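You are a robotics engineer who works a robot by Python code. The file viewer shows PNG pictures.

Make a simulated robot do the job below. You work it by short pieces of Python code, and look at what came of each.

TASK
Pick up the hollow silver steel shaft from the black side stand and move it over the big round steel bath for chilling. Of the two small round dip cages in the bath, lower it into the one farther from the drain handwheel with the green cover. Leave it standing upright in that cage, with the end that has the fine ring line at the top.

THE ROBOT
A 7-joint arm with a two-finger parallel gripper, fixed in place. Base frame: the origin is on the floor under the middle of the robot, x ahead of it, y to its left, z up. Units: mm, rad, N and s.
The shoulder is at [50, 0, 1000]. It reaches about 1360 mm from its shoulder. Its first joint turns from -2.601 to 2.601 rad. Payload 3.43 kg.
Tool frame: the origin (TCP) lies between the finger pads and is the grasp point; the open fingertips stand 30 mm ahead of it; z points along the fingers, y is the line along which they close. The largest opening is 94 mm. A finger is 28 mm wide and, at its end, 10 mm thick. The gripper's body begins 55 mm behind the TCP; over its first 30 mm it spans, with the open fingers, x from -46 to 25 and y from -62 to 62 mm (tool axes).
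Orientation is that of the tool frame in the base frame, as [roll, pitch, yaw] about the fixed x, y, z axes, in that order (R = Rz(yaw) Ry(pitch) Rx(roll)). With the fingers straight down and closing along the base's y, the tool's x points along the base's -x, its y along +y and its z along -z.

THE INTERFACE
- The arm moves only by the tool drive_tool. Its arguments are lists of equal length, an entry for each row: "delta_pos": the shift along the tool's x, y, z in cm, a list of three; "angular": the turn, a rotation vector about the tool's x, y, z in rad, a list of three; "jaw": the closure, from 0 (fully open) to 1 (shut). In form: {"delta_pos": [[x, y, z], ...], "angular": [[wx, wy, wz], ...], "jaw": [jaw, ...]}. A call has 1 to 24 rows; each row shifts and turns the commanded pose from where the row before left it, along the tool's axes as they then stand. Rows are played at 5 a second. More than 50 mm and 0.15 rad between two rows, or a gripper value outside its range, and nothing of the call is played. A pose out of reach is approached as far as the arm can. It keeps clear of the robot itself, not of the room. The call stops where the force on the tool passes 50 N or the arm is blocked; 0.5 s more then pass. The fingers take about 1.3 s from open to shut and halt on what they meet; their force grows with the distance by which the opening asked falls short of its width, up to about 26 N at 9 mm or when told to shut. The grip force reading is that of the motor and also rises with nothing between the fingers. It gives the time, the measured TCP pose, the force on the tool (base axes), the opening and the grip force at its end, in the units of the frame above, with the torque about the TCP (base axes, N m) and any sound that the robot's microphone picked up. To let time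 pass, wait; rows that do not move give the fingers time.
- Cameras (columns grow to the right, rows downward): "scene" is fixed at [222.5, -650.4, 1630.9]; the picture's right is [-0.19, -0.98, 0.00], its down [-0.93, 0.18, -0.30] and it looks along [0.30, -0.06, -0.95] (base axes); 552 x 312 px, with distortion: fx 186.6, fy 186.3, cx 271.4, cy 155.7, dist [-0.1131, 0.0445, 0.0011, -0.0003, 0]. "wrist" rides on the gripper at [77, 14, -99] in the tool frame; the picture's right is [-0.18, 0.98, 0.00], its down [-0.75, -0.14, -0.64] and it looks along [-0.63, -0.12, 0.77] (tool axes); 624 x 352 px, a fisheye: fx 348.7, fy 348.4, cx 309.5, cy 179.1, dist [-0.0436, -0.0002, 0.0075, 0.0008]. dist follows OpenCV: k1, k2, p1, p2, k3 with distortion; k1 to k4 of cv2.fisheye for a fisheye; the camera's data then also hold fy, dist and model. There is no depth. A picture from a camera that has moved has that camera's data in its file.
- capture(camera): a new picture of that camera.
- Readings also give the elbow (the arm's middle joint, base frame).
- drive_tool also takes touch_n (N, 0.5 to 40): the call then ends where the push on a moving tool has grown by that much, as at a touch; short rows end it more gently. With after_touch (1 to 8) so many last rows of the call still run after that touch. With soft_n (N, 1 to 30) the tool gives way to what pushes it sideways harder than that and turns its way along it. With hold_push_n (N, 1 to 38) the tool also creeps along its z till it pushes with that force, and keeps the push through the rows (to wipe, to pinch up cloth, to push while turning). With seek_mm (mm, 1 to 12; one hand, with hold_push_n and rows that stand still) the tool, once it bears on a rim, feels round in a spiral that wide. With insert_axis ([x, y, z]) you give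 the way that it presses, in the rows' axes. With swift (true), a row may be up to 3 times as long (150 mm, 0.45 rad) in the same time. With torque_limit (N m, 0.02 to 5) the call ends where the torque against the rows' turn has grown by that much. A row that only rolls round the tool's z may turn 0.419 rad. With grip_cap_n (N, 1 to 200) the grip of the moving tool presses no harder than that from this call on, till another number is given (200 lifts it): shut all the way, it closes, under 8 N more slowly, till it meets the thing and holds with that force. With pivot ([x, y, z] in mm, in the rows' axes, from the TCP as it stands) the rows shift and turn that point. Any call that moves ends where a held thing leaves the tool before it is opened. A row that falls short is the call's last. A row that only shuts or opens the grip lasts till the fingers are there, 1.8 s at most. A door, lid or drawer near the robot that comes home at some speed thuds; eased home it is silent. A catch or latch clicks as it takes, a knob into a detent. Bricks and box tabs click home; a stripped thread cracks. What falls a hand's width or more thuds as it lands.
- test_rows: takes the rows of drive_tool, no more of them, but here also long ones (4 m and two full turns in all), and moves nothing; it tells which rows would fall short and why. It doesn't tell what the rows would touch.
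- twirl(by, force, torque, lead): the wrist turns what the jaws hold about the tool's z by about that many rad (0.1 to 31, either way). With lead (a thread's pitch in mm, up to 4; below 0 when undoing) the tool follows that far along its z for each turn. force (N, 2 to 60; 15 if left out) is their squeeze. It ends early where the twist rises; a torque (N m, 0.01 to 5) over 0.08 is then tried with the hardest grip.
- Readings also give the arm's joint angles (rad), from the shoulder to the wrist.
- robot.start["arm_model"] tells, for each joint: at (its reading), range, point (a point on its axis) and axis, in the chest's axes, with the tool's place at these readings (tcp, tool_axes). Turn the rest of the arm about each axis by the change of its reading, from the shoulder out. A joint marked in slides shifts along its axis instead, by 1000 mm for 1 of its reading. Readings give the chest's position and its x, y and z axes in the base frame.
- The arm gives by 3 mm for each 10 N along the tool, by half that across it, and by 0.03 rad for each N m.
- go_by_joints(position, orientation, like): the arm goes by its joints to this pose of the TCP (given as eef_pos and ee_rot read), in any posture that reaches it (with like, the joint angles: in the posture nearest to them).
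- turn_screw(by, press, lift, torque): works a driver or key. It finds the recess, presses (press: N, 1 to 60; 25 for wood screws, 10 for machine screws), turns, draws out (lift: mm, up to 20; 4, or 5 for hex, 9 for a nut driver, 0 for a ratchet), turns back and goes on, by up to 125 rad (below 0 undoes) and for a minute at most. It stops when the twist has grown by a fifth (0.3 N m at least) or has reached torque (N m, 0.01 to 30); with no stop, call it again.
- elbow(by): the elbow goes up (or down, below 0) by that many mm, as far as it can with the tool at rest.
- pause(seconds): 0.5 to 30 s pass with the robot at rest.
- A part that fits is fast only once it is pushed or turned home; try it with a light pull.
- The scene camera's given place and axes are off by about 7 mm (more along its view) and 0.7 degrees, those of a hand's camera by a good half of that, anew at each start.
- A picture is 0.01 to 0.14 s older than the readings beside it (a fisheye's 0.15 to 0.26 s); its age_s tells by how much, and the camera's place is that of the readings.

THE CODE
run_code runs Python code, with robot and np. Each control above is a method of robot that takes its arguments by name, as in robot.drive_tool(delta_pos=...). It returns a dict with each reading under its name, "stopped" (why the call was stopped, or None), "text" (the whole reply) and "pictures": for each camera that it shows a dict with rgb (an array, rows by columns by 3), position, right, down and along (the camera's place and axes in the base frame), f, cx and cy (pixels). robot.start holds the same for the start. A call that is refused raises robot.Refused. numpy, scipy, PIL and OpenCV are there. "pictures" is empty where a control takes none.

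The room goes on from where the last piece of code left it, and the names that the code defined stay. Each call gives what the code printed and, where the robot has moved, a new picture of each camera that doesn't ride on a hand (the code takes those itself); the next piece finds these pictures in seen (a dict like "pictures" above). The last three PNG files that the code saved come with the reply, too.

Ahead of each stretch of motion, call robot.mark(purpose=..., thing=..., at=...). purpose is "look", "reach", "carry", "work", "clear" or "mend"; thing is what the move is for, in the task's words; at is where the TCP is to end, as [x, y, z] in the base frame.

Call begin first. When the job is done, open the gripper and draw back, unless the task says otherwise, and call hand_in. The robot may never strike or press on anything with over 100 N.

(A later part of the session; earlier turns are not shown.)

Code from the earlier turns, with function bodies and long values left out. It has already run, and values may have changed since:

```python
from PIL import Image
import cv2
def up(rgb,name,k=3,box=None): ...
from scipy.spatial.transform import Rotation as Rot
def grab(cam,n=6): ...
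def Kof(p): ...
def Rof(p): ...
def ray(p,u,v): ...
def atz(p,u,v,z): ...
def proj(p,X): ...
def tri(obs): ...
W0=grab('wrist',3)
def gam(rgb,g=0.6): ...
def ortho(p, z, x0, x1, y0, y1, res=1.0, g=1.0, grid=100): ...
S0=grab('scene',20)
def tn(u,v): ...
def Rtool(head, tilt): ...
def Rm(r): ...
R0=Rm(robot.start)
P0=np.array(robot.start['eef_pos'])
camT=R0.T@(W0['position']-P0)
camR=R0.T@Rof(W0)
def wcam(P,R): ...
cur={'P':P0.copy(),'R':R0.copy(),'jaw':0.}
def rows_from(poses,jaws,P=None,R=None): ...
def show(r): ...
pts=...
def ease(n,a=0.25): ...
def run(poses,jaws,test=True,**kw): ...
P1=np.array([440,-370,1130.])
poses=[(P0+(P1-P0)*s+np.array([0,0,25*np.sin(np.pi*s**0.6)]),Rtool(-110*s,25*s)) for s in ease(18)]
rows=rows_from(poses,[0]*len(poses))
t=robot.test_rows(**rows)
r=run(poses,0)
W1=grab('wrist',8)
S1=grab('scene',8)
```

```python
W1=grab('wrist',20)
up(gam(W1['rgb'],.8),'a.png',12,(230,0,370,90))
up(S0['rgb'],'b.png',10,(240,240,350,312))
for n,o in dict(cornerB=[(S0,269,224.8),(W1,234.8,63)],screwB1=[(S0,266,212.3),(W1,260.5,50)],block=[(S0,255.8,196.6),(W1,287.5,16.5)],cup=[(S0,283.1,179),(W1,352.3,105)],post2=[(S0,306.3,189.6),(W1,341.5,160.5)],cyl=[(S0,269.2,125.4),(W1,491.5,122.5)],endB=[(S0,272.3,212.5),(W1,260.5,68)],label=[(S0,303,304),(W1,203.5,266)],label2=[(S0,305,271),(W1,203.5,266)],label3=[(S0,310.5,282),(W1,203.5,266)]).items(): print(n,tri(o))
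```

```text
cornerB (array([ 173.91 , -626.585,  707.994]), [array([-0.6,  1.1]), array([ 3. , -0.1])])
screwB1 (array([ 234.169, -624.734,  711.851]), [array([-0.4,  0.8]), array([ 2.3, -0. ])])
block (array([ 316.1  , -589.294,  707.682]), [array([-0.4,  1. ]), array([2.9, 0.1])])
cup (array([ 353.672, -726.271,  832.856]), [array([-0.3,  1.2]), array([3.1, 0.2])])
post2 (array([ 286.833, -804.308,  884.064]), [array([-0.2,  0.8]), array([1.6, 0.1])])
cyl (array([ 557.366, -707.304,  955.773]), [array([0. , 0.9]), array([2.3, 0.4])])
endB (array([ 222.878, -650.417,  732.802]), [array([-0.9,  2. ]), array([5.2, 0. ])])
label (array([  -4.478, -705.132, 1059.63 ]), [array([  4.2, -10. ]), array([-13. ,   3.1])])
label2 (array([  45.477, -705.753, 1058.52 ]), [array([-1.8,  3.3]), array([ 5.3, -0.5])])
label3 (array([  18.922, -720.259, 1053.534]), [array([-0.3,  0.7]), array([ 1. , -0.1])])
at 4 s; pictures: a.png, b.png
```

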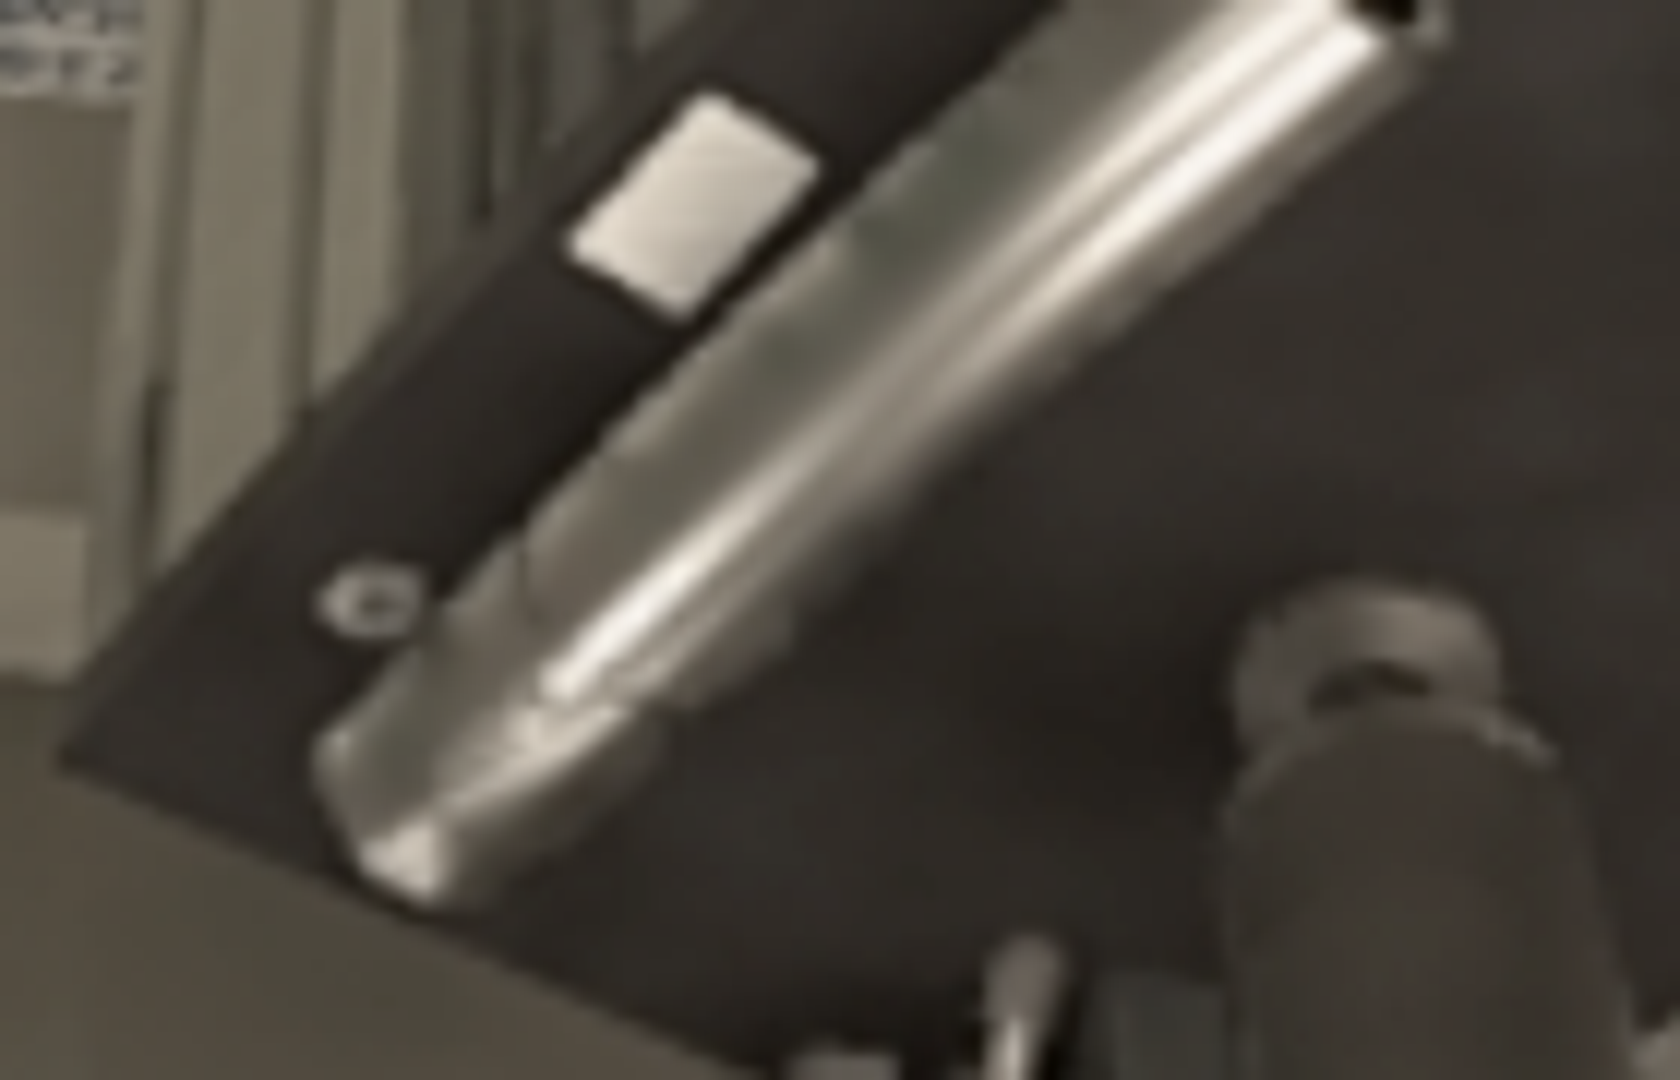

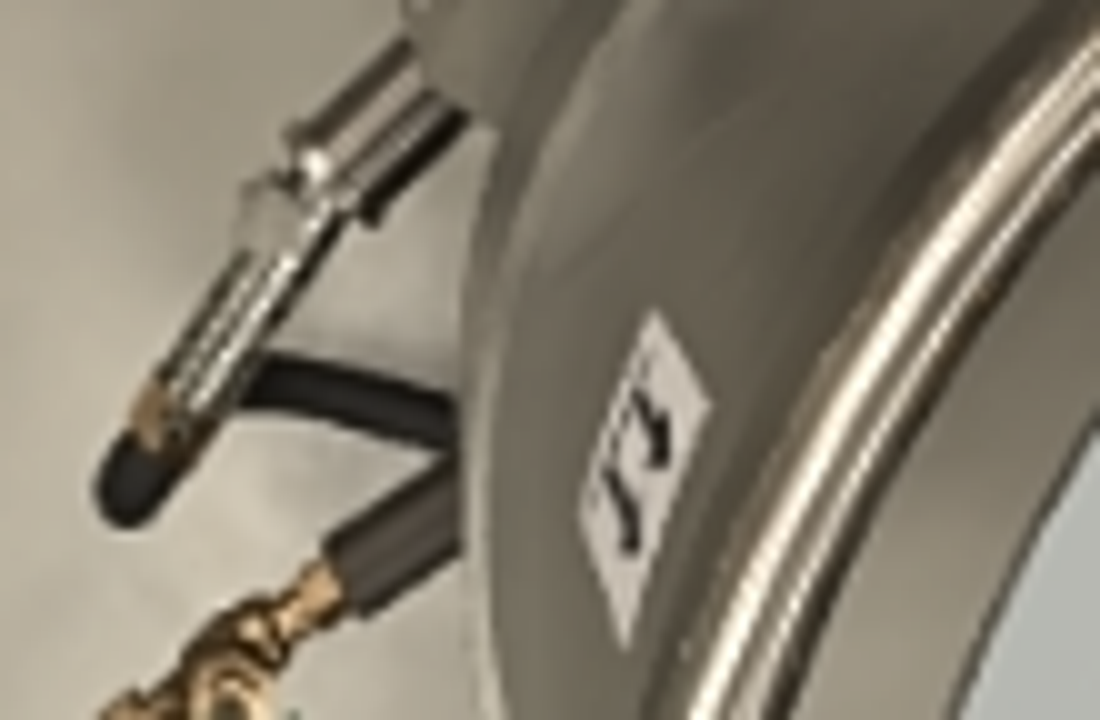

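```python
r1=r
print(Rm(r1).T@(W1['position']-np.array(r1['eef_pos'])), (Rm(r1).T@Rof(W1)).T)
c=robot.capture(camera='wrist'); print(c['text'])
AM=robot.start['arm_model']; CH=np.array(robot.start['chest position'])
def fk(q,allp=False):
    T=np.eye(4); out=[]
    for i in range(7):
        a=np.array(AM['axis'][i]);a/=np.linalg.norm(a);p=np.array(AM['point'][i]);d=q[i]-AM['at'][i];M=np.eye(4)
        if AM['slides'][i]: M[:3,3]=a*1000*d
        else: M[:3,:3]=Rot.from_rotvec(a*d).as_matrix(); M[:3,3]=p-M[:3,:3]@p
        T=T@M; out.append(T[:3,:3]@p+T[:3,3]+CH)
    P=T[:3,:3]@np.array(AM['tcp'])+T[:3,3]+CH; R=T[:3,:3]@np.array(AM['tool_axes']).T
    return (P,R,out) if allp else (P,R)
print(fk(r1['joint angles'])[0])
A=atz(S0,251.3,175.3,728);B=atz(S0,272.5,212.8,728);print(A,B,np.linalg.norm(A-B),proj(W1,[A,B]))
up(gam(S1['rgb'],.7),'a.png',9,(50,90,200,200))
up(S0['rgb'],'b.png',6,(280,190,552,312))
```

```text
[ 77.471  15.509 -97.796] [[-0.184  0.983  0.   ]
 [-0.753 -0.141 -0.643]
 [-0.632 -0.119  0.766]]
taken
[ 440.88  -369.113 1131.709]
[ 424.606 -589.18   728.   ] [ 229.216 -656.977  728.   ] 206.81832106486888 [[350.097  -3.739]
 [270.552  66.782]]
at 4 s; pictures: a.png, b.png
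```

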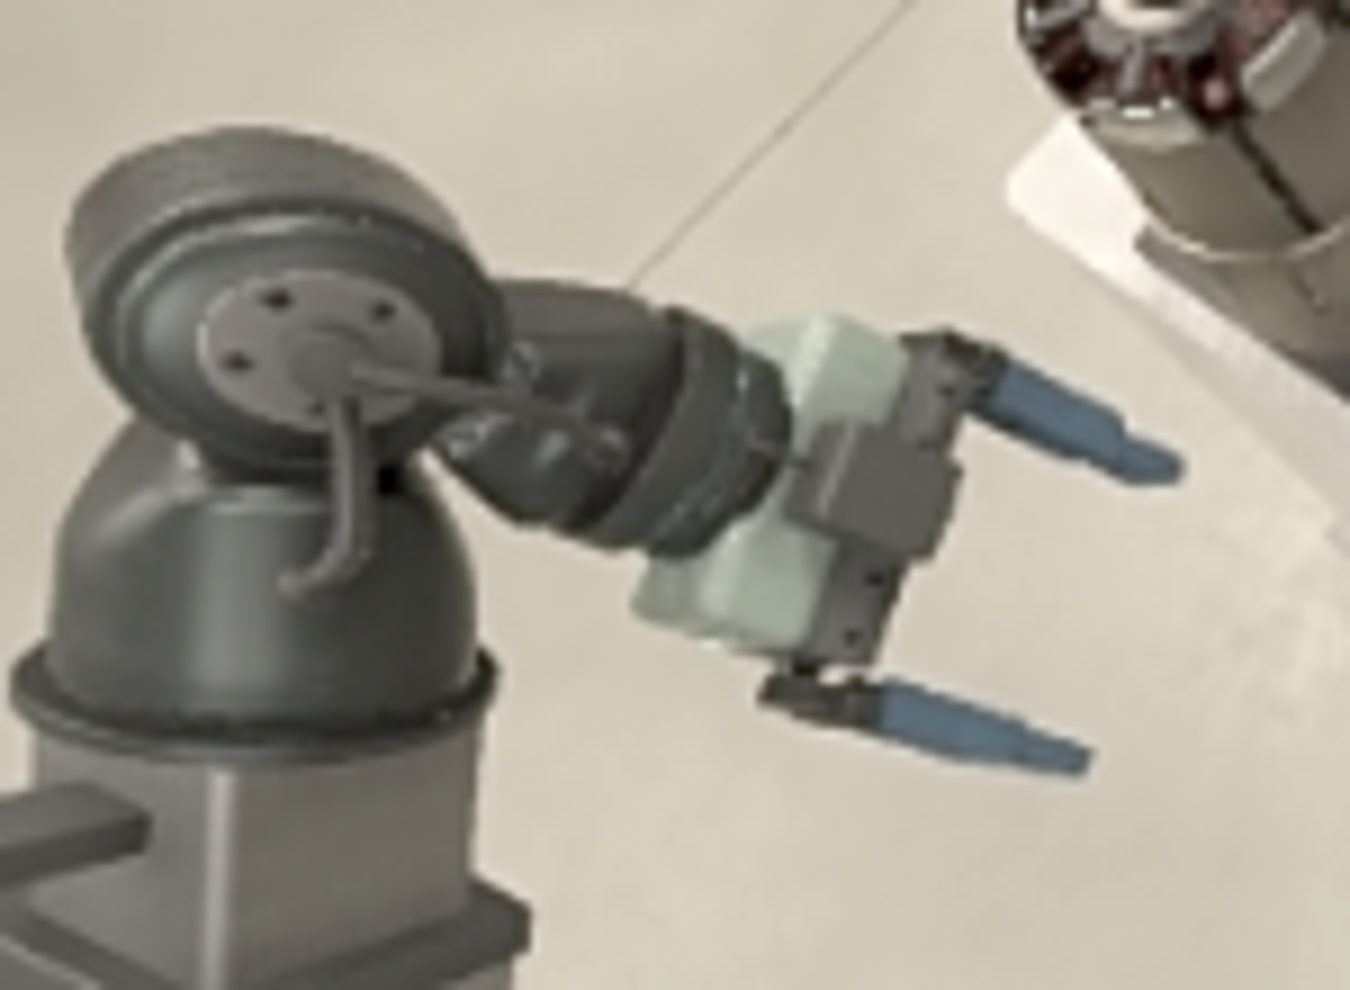

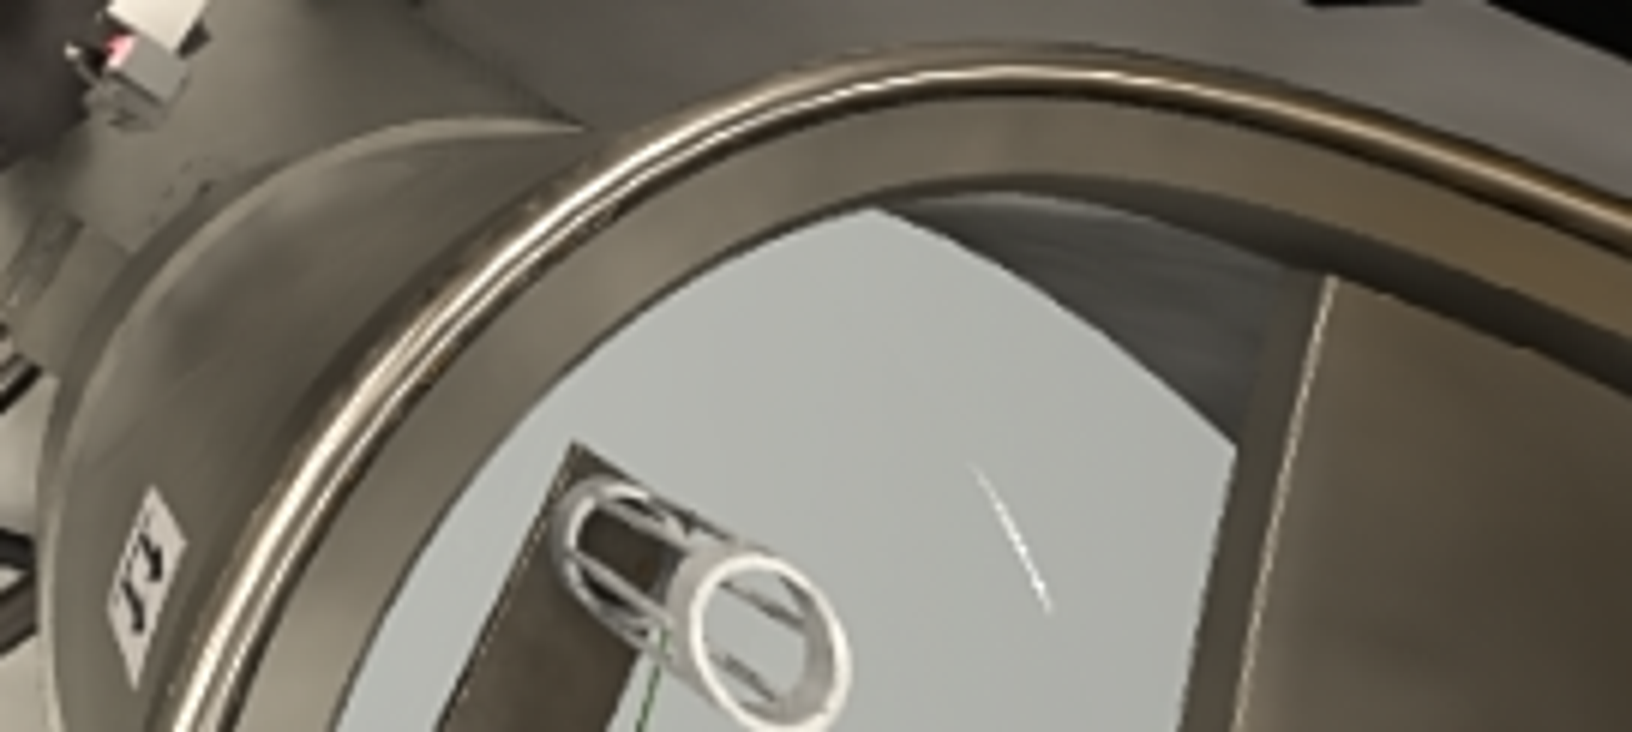

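```python
from scipy.optimize import least_squares
camT=np.array([77,14.3,-99.])
def z6(l): return [(280+(x+.5)/6-.5,190+(y+.5)/6-.5) for x,y in l]
def z3(l): return [((x+.5)/3-.5,(y+.5)/3-.5) for x,y in l]
rimO=z6([(140,715),(200,575),(300,420),(400,300),(500,205),(600,135),(750,72),(900,47),(1030,43),(1200,60),(1400,105),(1600,172)])
rimI=z6([(325,725),(400,560),(500,425),(600,325),(700,255),(850,192),(1000,173),(1150,185),(1300,228),(1450,285),(1600,345)])
seamS=z6([(42,650),(38,520),(60,390),(120,275),(200,195),(300,140),(400,118),(500,117)])
seamW=z3([(345,465),(420,395),(520,360),(640,345),(760,355),(870,388)])
liq=z6([(875,207),(1000,268),(1120,350),(1235,450)])
sil=z3([(1018,770),(1005,600),(997,520),(320,640),(333,540)])
print(tri([(S0,305.2,270.5),(W1,203.5,228)]))
def res(x):
    c=x[:2];o=[]
    for L,p,z,Rr in [(rimO,S0,x[2],x[3]),(rimI,S0,x[2],x[4]),(seamS,S0,x[5],x[6]+6),(seamW,W1,x[5],x[6]+6)]:
        o+=[np.linalg.norm(atz(p,u,v,z)[:2]-c)-Rr for u,v in L]
    for u,v in sil:
        d=ray(W1,u,v)[:2];d/=np.linalg.norm(d);e=c-W1['position'][:2];o.append(abs(d[0]*e[1]-d[1]*e[0])-x[6])
    o.append(np.linalg.norm(np.array([19,-720])-c)-x[6])
    o+=[np.linalg.norm(atz(S0,u,v,x[7])[:2]-c)-x[4] for u,v in liq]
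    return o
f=least_squares(res,[-207,-1014,1145,370,320,700,360,970]);print(f.x,np.round(f.fun))
BC=f.x[:2]
for z in (1100,1150,1200,1250): print(z,atz(S0,408,297.3,z))
print(tri([(S0,254.5,281),(W1,124,18)]),tri([(S0,273,298),(W1,125.5,60.5)]),tri([(S0,262.5,311),(W1,100,67)]))
```

```text
(array([  25.979, -717.958,  979.191]), [array([-0.9,  1.8]), array([ 3. , -0.3])])
[-174.009 -973.507 1222.234  363.67   310.612  726.314  336.52  1018.845] [  1.   2.  -0.  -1.   0.   0.  -2.  -5.  -5.  -2.   4.   7.  -0.   1.
   1.   1.   2.   2.   1.   1.  -2.  -3.  -2. -13.  -7.   4.  10.  11.
  10.   6.   6.   3.  -1.  -1.   2.   0.  -4. -10.  -5.  -3.   4.   6.
 -18.  -3.  -2.   0.   2.]
1100 [ -50.111 -951.976 1100.   ]
1150 [ -24.437 -923.574 1150.   ]
1200 [   1.237 -895.171 1200.   ]
1250 [  26.912 -866.769 1250.   ]
(array([-129.516, -479.82 ,  435.683]), [array([-0.5,  0.6]), array([ 1.4, -0.1])]) (array([-220.215, -570.627,  476.259]), [array([-0.4,  0.5]), array([ 1. , -0.1])]) (array([-250.633, -509.118,  523.197]), [array([-0.4,  0.5]), array([ 0.9, -0.1])])
at 4 s; pictures: none, as the robot has not moved
```

```python
def circ(c,a,rad,n=48):
    a=np.array(a,float);a/=np.linalg.norm(a);u=np.cross(a,[0.3,0.5,0.81]);u/=np.linalg.norm(u);v=np.cross(a,u);t=np.linspace(0,2*np.pi,n)
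    return np.array(c)+rad*(np.outer(np.cos(t),u)+np.outer(np.sin(t),v))
def overlay(p,curves,name,k,box=None,g=.8,th=1):
    box=box or (0,0,p['rgb'].shape[1],p['rgb'].shape[0])
    im=Image.fromarray(gam(p['rgb'],g)).crop(box); im=np.array(im.resize((im.width*k,im.height*k),Image.BICUBIC))
    cols=[(255,0,0),(0,255,0),(0,128,255),(255,255,0),(255,0,255),(0,255,255)]
    for i,c in enumerate(curves):
        uv=((proj(p,c)-box[:2]+.5)*k-.5).round().astype(np.int32); cv2.polylines(im,[uv],False,cols[i%6],th)
    Image.fromarray(im).save(name)
def parts(q):
    P,R,o=fk(q,True); w=o[5]; a=w-o[1]; a/=np.linalg.norm(a); j6=np.cross(a,R[:,2]); j6/=np.linalg.norm(j6)
    s=np.cross(a,[0,0,1]); s/=np.linalg.norm(s); u=np.cross(s,a); return P,R,w,a,j6,s,u
P,R,w,a,j6,s_,u_=parts(r1['joint angles'])
sq=lambda c,h:np.array([c+h*(i*s_+j*u_) for i,j in [(1,1),(1,-1),(-1,-1),(-1,1),(1,1)]])
overlay(S1,[circ(w+j6*40,j6,34),circ(w-j6*40,j6,34),circ(w+R[:,2]*65,R[:,2],32),circ(w-a*85,a,42),sq(w-a*100,32),sq(w-a*150,38),sq(w-a*210,45)],'a.png',7,(20,80,200,240))
P,R,w,a,j6,s_,u_=parts(robot.start['joint angles'])
overlay(S0,[sq(w-a*110,32),sq(w-a*340,32),sq(w-a*380,38),sq(w-a*590,38),sq(w-a*630,45)],'b.png',4,(0,0,240,312))
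```

```text
at 4 s; pictures: a.png, b.png
```

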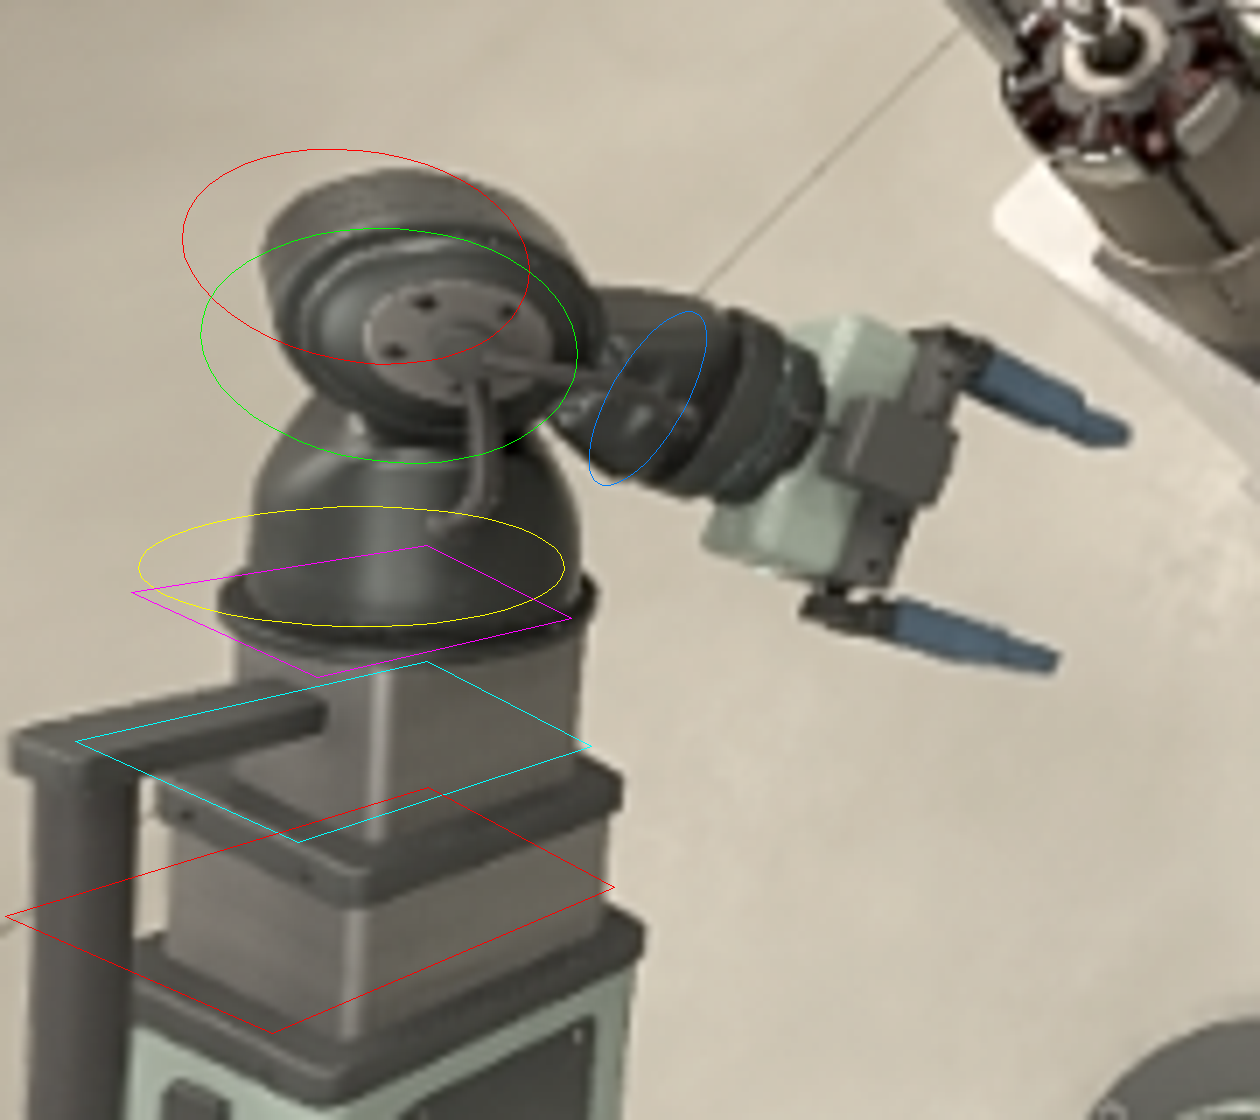

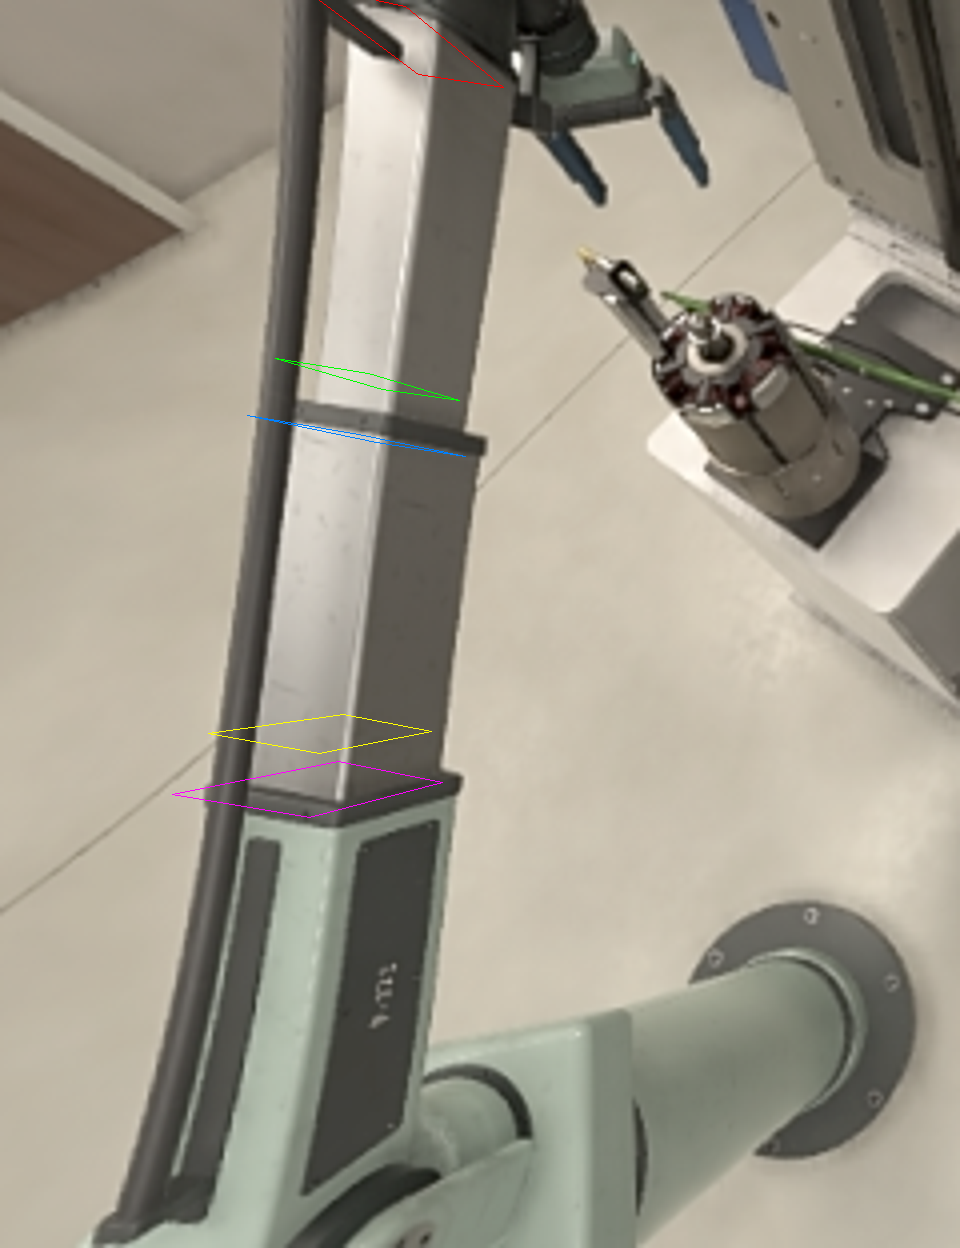

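```python
def zz(k,ox,oy): return lambda x,y:(ox+(x+.5)/k-.5,oy+(y+.5)/k-.5)
pics=dict(S=S0,W0=W0,W1=W1)
ties=dict(
 cornerB=[('S',*zz(12,235,140)(407,1022)),('W1',*zz(12,230,0)(55,765))],
 screwB1=[('S',*zz(12,235,140)(378,868)),('W1',*zz(12,230,0)(372,602))],
 block=[('S',*zz(12,235,140)(254,683)),('W1',*zz(12,230,0)(694,205))],
 cup=[('S',*zz(12,235,140)(583,474)),('W1',*zz(3,0,0)(1058,315))],
 post2=[('S',*zz(12,235,140)(860,601)),('W1',*zz(3,0,0)(1024,482))],
 cyl=[('S',*zz(8,220,120)(397,46)),('W1',*zz(3,0,0)(1475,368))],
 pipe=[('S',273,298),('W1',125.5,60.5)],
 s1=[('S',*zz(7,130,40)(749,383)),('W0',*zz(2.5,0,0)(394,72))],
 s2=[('S',*zz(7,130,40)(576,282)),('W0',*zz(2.5,0,0)(650,214))],
)
Pa,Ra=fk(robot.start['joint angles']); Pb,Rb,wb,ab,j6b,_,_=parts(r1['joint angles'])
known=[(Pa+Ra@[0,52,30],(150.1,50.4)),(Pa+Ra@[0,-52,30],(175.6,45.6)),(Pb+Rb@[0,52,30],(180.9,141.4)),(Pb+Rb@[0,-52,30],(170.4,174.0)),(wb-j6b*36,(85.7,128.4))]
print([np.round(proj(S0,X)[0]-uv,1) for X,uv in known])
bolts=[zz(4,0,0)(*b) for b in [(715,958),(810,916),(892,982),(875,1098),(772,1148)]]
print([atz(S0,*b,20).round() for b in bolts])
def adj(p,d):
    q=dict(p);M=Rof(p);q['position']=p['position']+M@d[:3];M=M@Rot.from_rotvec(d[3:]).as_matrix();q['right'],q['down'],q['along']=M.T;return q
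def bundle(extra=None):
    names=list(ties); X0=np.array([tri([(pics[k],u,v) for k,u,v in ties[n]])[0] for n in names])
    def cams(x): return {k:adj(p,x[:6] if k[0]=='S' else x[6:12]) for k,p in pics.items()}
    def res(x):
        C=cams(x);o=[x[:3]/[6,6,9],x[3:6]/0.01,x[6:9]/3,x[9:12]/0.006]
        for i,n in enumerate(names):
            for k,u,v in ties[n]: o.append((proj(C[k],x[12+3*i:15+3*i])[0]-[u,v])/(0.4 if k[0]=='S' else 0.7))
        for X,uv in known: o.append((proj(C['S'],X)[0]-uv)/0.9)
        if extra: o+=extra(C,dict(zip(names,x[12:].reshape(-1,3))))
        return np.concatenate(o)
    f=least_squares(res,np.r_[np.zeros(12),X0.ravel()],x_scale='jac')
    print('cost',f.cost,f.x[:6],f.x[6:12]); C=cams(f.x); Xs=dict(zip(names,f.x[12:].reshape(-1,3)))
    for n in names: print(n,Xs[n].round(1),[np.round(proj(C[k],Xs[n])[0]-[u,v],1).tolist() for k,u,v in ties[n]])
    print([np.round(proj(C['S'],X)[0]-uv,1) for X,uv in known])
    return C,Xs,f.x[:12]
C,Xs,cal=bundle()
print([atz(C['S'],*b,20).round() for b in bolts])
```

```text
[array([-3.7, -2.6]), array([-3.1, -2.5]), array([-5. ,  1.6]), array([-4.9,  1.4]), array([-7.6,  0.4])]
[array([166., 142.,  20.]), array([215., -65.,  20.]), array([  58., -217.,   20.]), array([-150., -154.,   20.]), array([-204.,   57.,   20.])]
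cost 10.693688173499288 [-2.172  7.067 -6.792  0.007 -0.009  0.004] [ 4.096  0.411 -4.139  0.002 -0.001  0.002]
cornerB [ 178.4 -616.1  715.9] [[-0.1, 0.2], [0.3, 0.0]]
screwB1 [ 239.2 -616.7  717. ] [[0.0, -0.0], [-0.0, -0.0]]
block [ 320.1 -580.5  715.5] [[-0.0, 0.1], [0.1, 0.0]]
cup [ 356.2 -718.4  836. ] [[-0.1, 0.3], [0.3, 0.0]]
post2 [ 289.1 -796.7  886.3] [[0.1, -0.3], [-0.5, -0.0]]
cyl [ 558.9 -699.   959.8] [[0.0, 0.4], [0.4, 0.1]]
pipe [-213.8 -561.8  481.1] [[0.3, -0.3], [-0.8, 0.0]]
s1 [ 911.7 -569.8  736.9] [[0.0, -0.0], [0.0, -0.0]]
s2 [1049.  -435.5  739.5] [[0.1, -0.1], [0.0, -0.1]]
[array([ 0.2, -0.8]), array([ 0.2, -0.8]), array([-1.3,  1.2]), array([-1. ,  0.4]), array([ 0.7, -0.5])]
[array([172., 164.,  20.]), array([221., -45.,  20.]), array([  64., -199.,   20.]), array([-145., -136.,   20.]), array([-200.,   77.,   20.])]
at 4 s; pictures: none, as the robot has not moved
```

```python
def fitbath(C):
    S,W=C['S'],C['W1']
    l1=tri([(S,310.7,279.8),(W,203.5,266)]);l2=tri([(S,305.1,270.5),(W,204.5,228)]);print(l1,l2)
    def res(x):
        c=x[:2];o=[]
        for L,p,z,Rr in [(rimO,S,x[2],x[3]),(rimI,S,x[2],x[4]),(seamS,S,x[5],x[6]+x[8]),(seamW,W,x[5],x[6]+x[8])]:
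            o+=[np.linalg.norm(atz(p,u,v,z)[:2]-c)-Rr for u,v in L]
        for u,v in sil:
            d=ray(W,u,v)[:2];d/=np.linalg.norm(d);e=c-W['position'][:2];o.append(abs(d[0]*e[1]-d[1]*e[0])-x[6])
        o.append(np.linalg.norm(l1[0][:2]-c)-x[6])
        o+=[np.linalg.norm(atz(S,u,v,x[7])[:2]-c)-x[4] for u,v in liq]
        return o
    f=least_squares(res,[-207,-1014,1145,370,320,700,360,970,6]);print(f.x,np.round(f.fun));return f.x
bx=fitbath(C);BC=bx[:2]
A=atz(C['S'],251.3,175.3,735);B=atz(C['S'],272.5,212.8,735);print(A,B,np.linalg.norm(A-B))
e=(A-B)/np.linalg.norm(A-B);hd=np.degrees(np.arctan2(e[1],e[0]));print(hd)
overlay(C['W1'],[circ(A,e,18),circ(B,e,18),circ(B+e*35,e,18),circ([*BC,bx[5]],[0,0,1],bx[6]+bx[8],200),circ([*BC,880],[0,0,1],bx[6],200)],'a.png',4,(80,0,480,290))
overlay(C['S'],[circ(A,e,18),circ(B,e,18),circ(B+e*35,e,18),circ([*BC,bx[5]],[0,0,1],bx[6]+bx[8],200),circ([*BC,bx[2]],[0,0,1],bx[3],200)],'b.png',5,(220,140,552,312))
for tilt in (30,35,40,45,50):
  for d in (30,45,60):
    R=Rtool(hd,tilt);cc=B+e*d;w=cc-R[:,2]*218
    print(tilt,d,w.round(),round(np.linalg.norm(w[:2]-BC)-bx[6]))
```

```text
(array([  22.797, -715.473, 1054.988]), [array([ 0.1, -0.2]), array([-0.4,  0. ])]) (array([  27.955, -712.831,  980.763]), [array([ 0. , -0.1]), array([-0.1,  0. ])])
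[-173.682 -970.7   1216.727  359.111  305.211  729.624  333.983 1013.808
   14.213] [  4.   3.   0.  -1.  -1.  -1.  -3.  -6.  -5.  -2.   4.   7.   2.   2.
   1.   1.   1.   1.   0.   0.  -2.  -2.  -1. -11.  -5.   5.   9.   8.
   4.  -1.  -3.  -4.  -3.  -2.   2.   2.  -2.  -4.   2.   4.   4.   6.
 -12.  -2.  -2.   0.   2.]
[ 424.074 -578.411  735.   ] [ 228.693 -646.021  735.   ] 206.74841242670283
19.087888578806364
30 30 [ 154. -672.  924.] 110
30 45 [ 168. -667.  924.] 123
30 60 [ 182. -662.  924.] 137
35 30 [ 139. -677.  914.] 95
35 45 [ 153. -672.  914.] 109
35 60 [ 167. -667.  914.] 122
40 30 [ 125. -682.  902.] 81
40 45 [ 139. -677.  902.] 95
40 60 [ 153. -672.  902.] 108
45 30 [ 111. -687.  889.] 68
45 45 [ 126. -682.  889.] 82
45 60 [ 140. -677.  889.] 96
50 30 [  99. -691.  875.] 57
50 45 [ 113. -686.  875.] 70
50 60 [ 128. -681.  875.] 84
at 4 s; pictures: a.png, b.png
```

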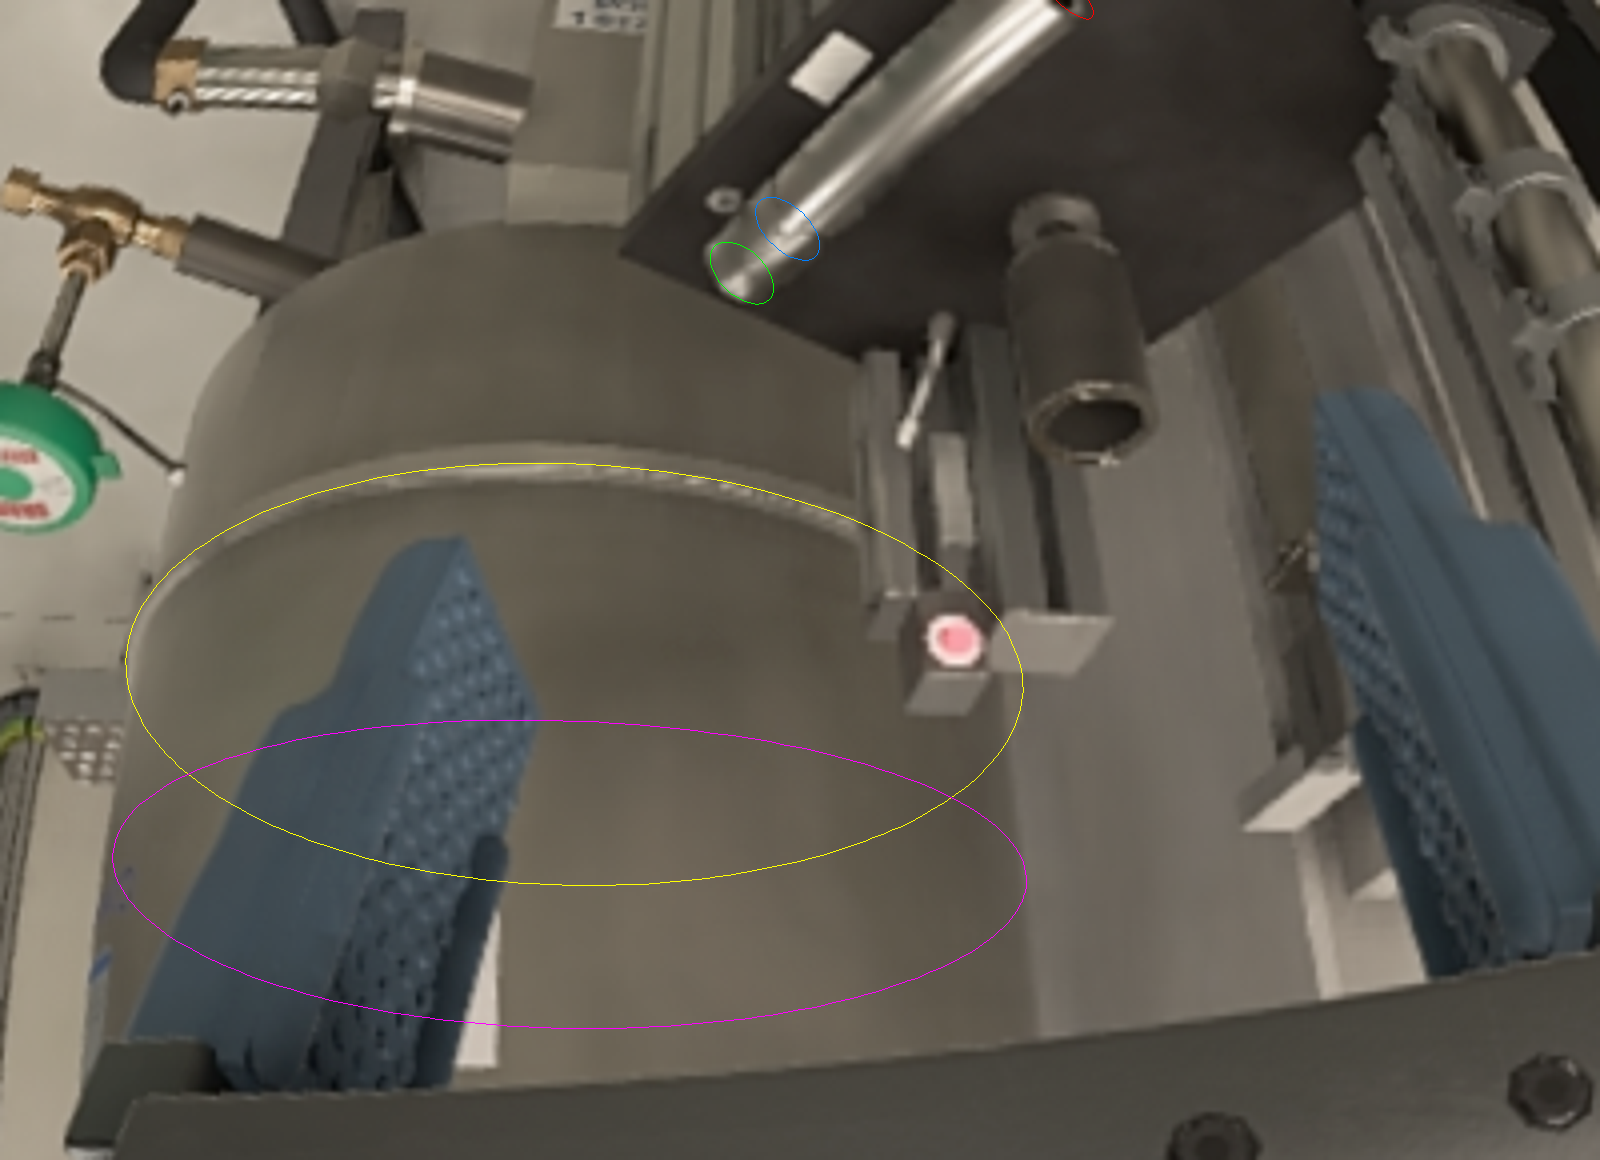

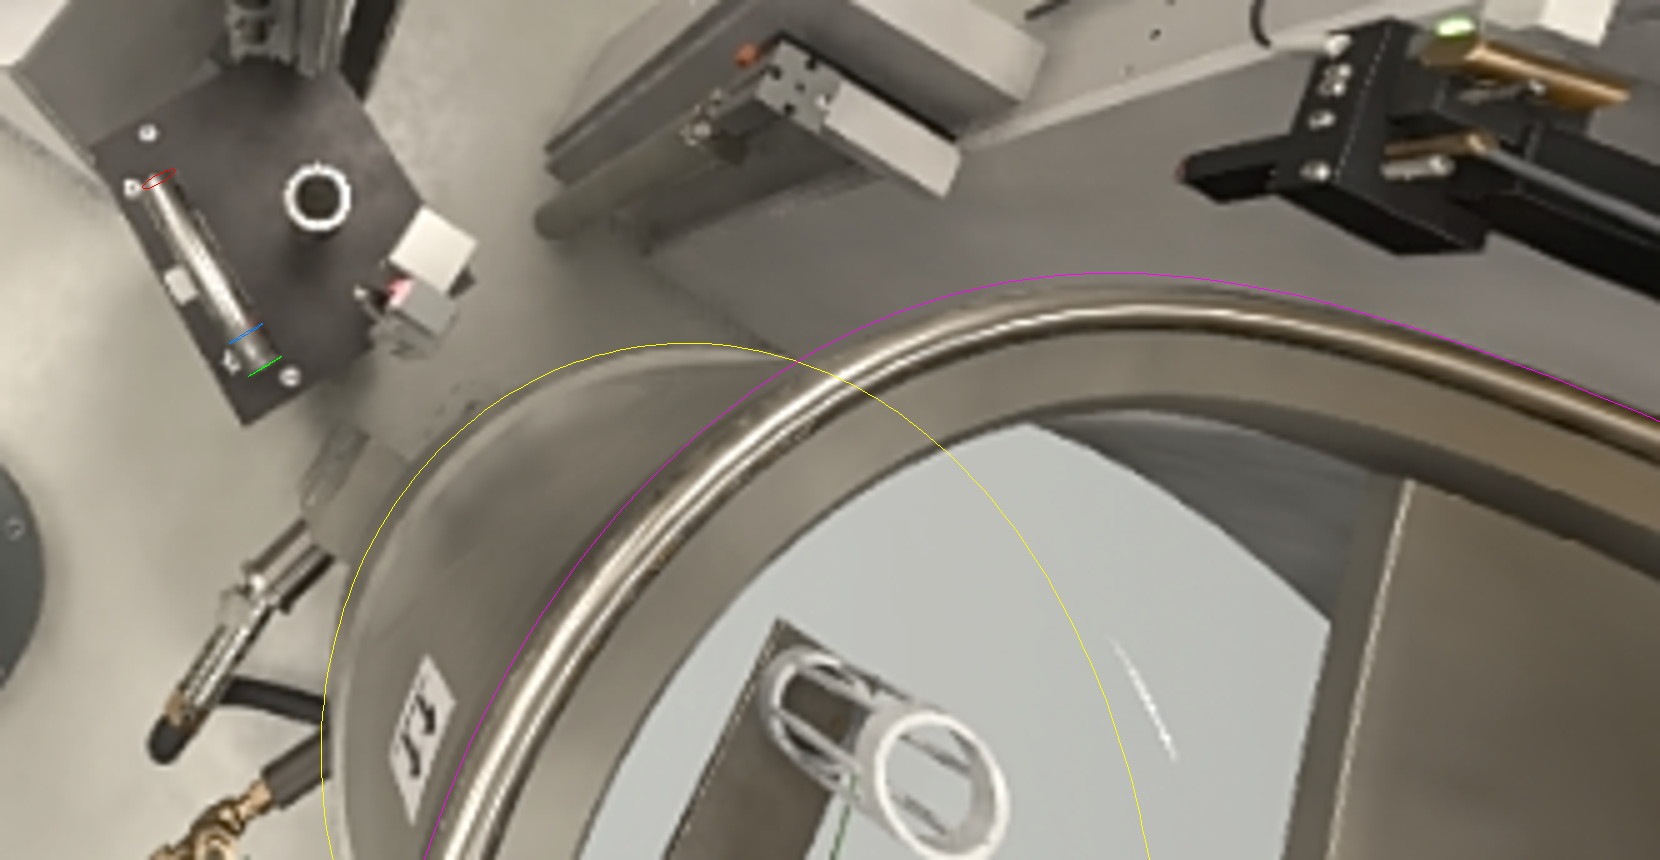

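```python
for P,h,t in [([240,-560,920],-30,15),([250,-570,900],-25,10),([255,-560,890],-30,12),([250,-580,880],-15,8)]:
    c=wcam(np.array(P,float),Rtool(h,t)); print(P,h,t,c['position'],proj(c,[A,B,Xs['cornerB'],Xs['block'],Xs['cup'],Xs['screwB1']]).round().tolist())
P2=np.array([250,-570,900.])
poses=[(P1+(P2-P1)*s,Rtool(-110+85*s,25-15*s)) for s in ease(14)]
rows=rows_from(poses,[0]*len(poses))
print(np.linalg.norm(rows['delta_pos'],axis=1).max(),np.linalg.norm(rows['angular'],axis=1).max())
SH=np.array([50,0,1000.])
print([round(np.linalg.norm(P-200*R[:,2]-SH)) for P,R in poses])
t=robot.test_rows(**rows); print(t['text'])
```

```text
[240, -560, 920] -30 15 [ 160.548 -497.616  995.698] [[399.0, 113.0], [214.0, 34.0], [197.0, -31.0], [337.0, 41.0], [257.0, 221.0], [247.0, 10.0]]
[250, -570, 900] -25 10 [ 171.737 -517.727  984.125] [[396.0, 143.0], [209.0, 40.0], [199.0, -32.0], [339.0, 61.0], [240.0, 248.0], [247.0, 19.0]]
[255, -560, 890] -30 12 [ 179.098 -499.666  970.827] [[400.0, 138.0], [196.0, 51.0], [178.0, -21.0], [332.0, 59.0], [245.0, 255.0], [234.0, 25.0]]
[250, -580, 880] -15 8 [ 166.74  -542.886  967.32 ] [[382.0, 172.0], [209.0, 37.0], [213.0, -43.0], [339.0, 80.0], [211.0, 265.0], [253.0, 21.0]]
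3.3975133776344886 0.142498750927936
[594, 585, 571, 556, 545, 538, 537, 539, 546, 556, 569, 579, 586, 588]
every row is in reach
at 4 s; pictures: scene
```

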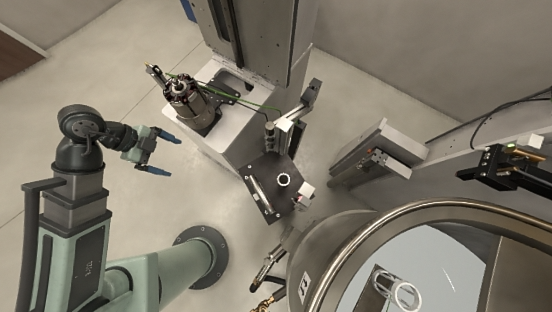

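```python
P2=np.array([250,-590,890.])
poses=[(P1+(P2-P1)*s,Rtool(-110+92*s,25-15*s)) for s in ease(15)]
robot.mark(purpose='reach',thing='hollow silver steel shaft',at=P2.tolist())
r2=run(poses,0)
W2=grab('wrist',12); S2=grab('scene',8)
up(gam(W2['rgb'],.8),'w.png',3)
up(gam(W2['rgb'],.8),'a.png',6,(170,0,430,190))
```

```text
time: 7.8
eef_pos: [248.8, -586.9, 890.2]
ee_rot: [3.137, 0.175, 2.83]
contact_force: [1.1, -0.5, 0.2]
moment: [0.0, -0.03, 0.0]
opening: 94.1
grasp_force: 0.1
joint angles: [1.292, 1.716, 0.054, 0.054, 0.147, -1.62, -0.965]
elbow: [185.7, -483.6, 1072.9]
joints allow a turn about the tool's z of: [3.84, -1.92]
chest position: [-0.0, -0.6, 999.9]
chest axes: [[1.0, 0.0, 0.0], [0.0, 1.0, 0.0], [0.0, 0.0, 1.0]]
at 8 s; pictures: scene, w.png, a.png
```

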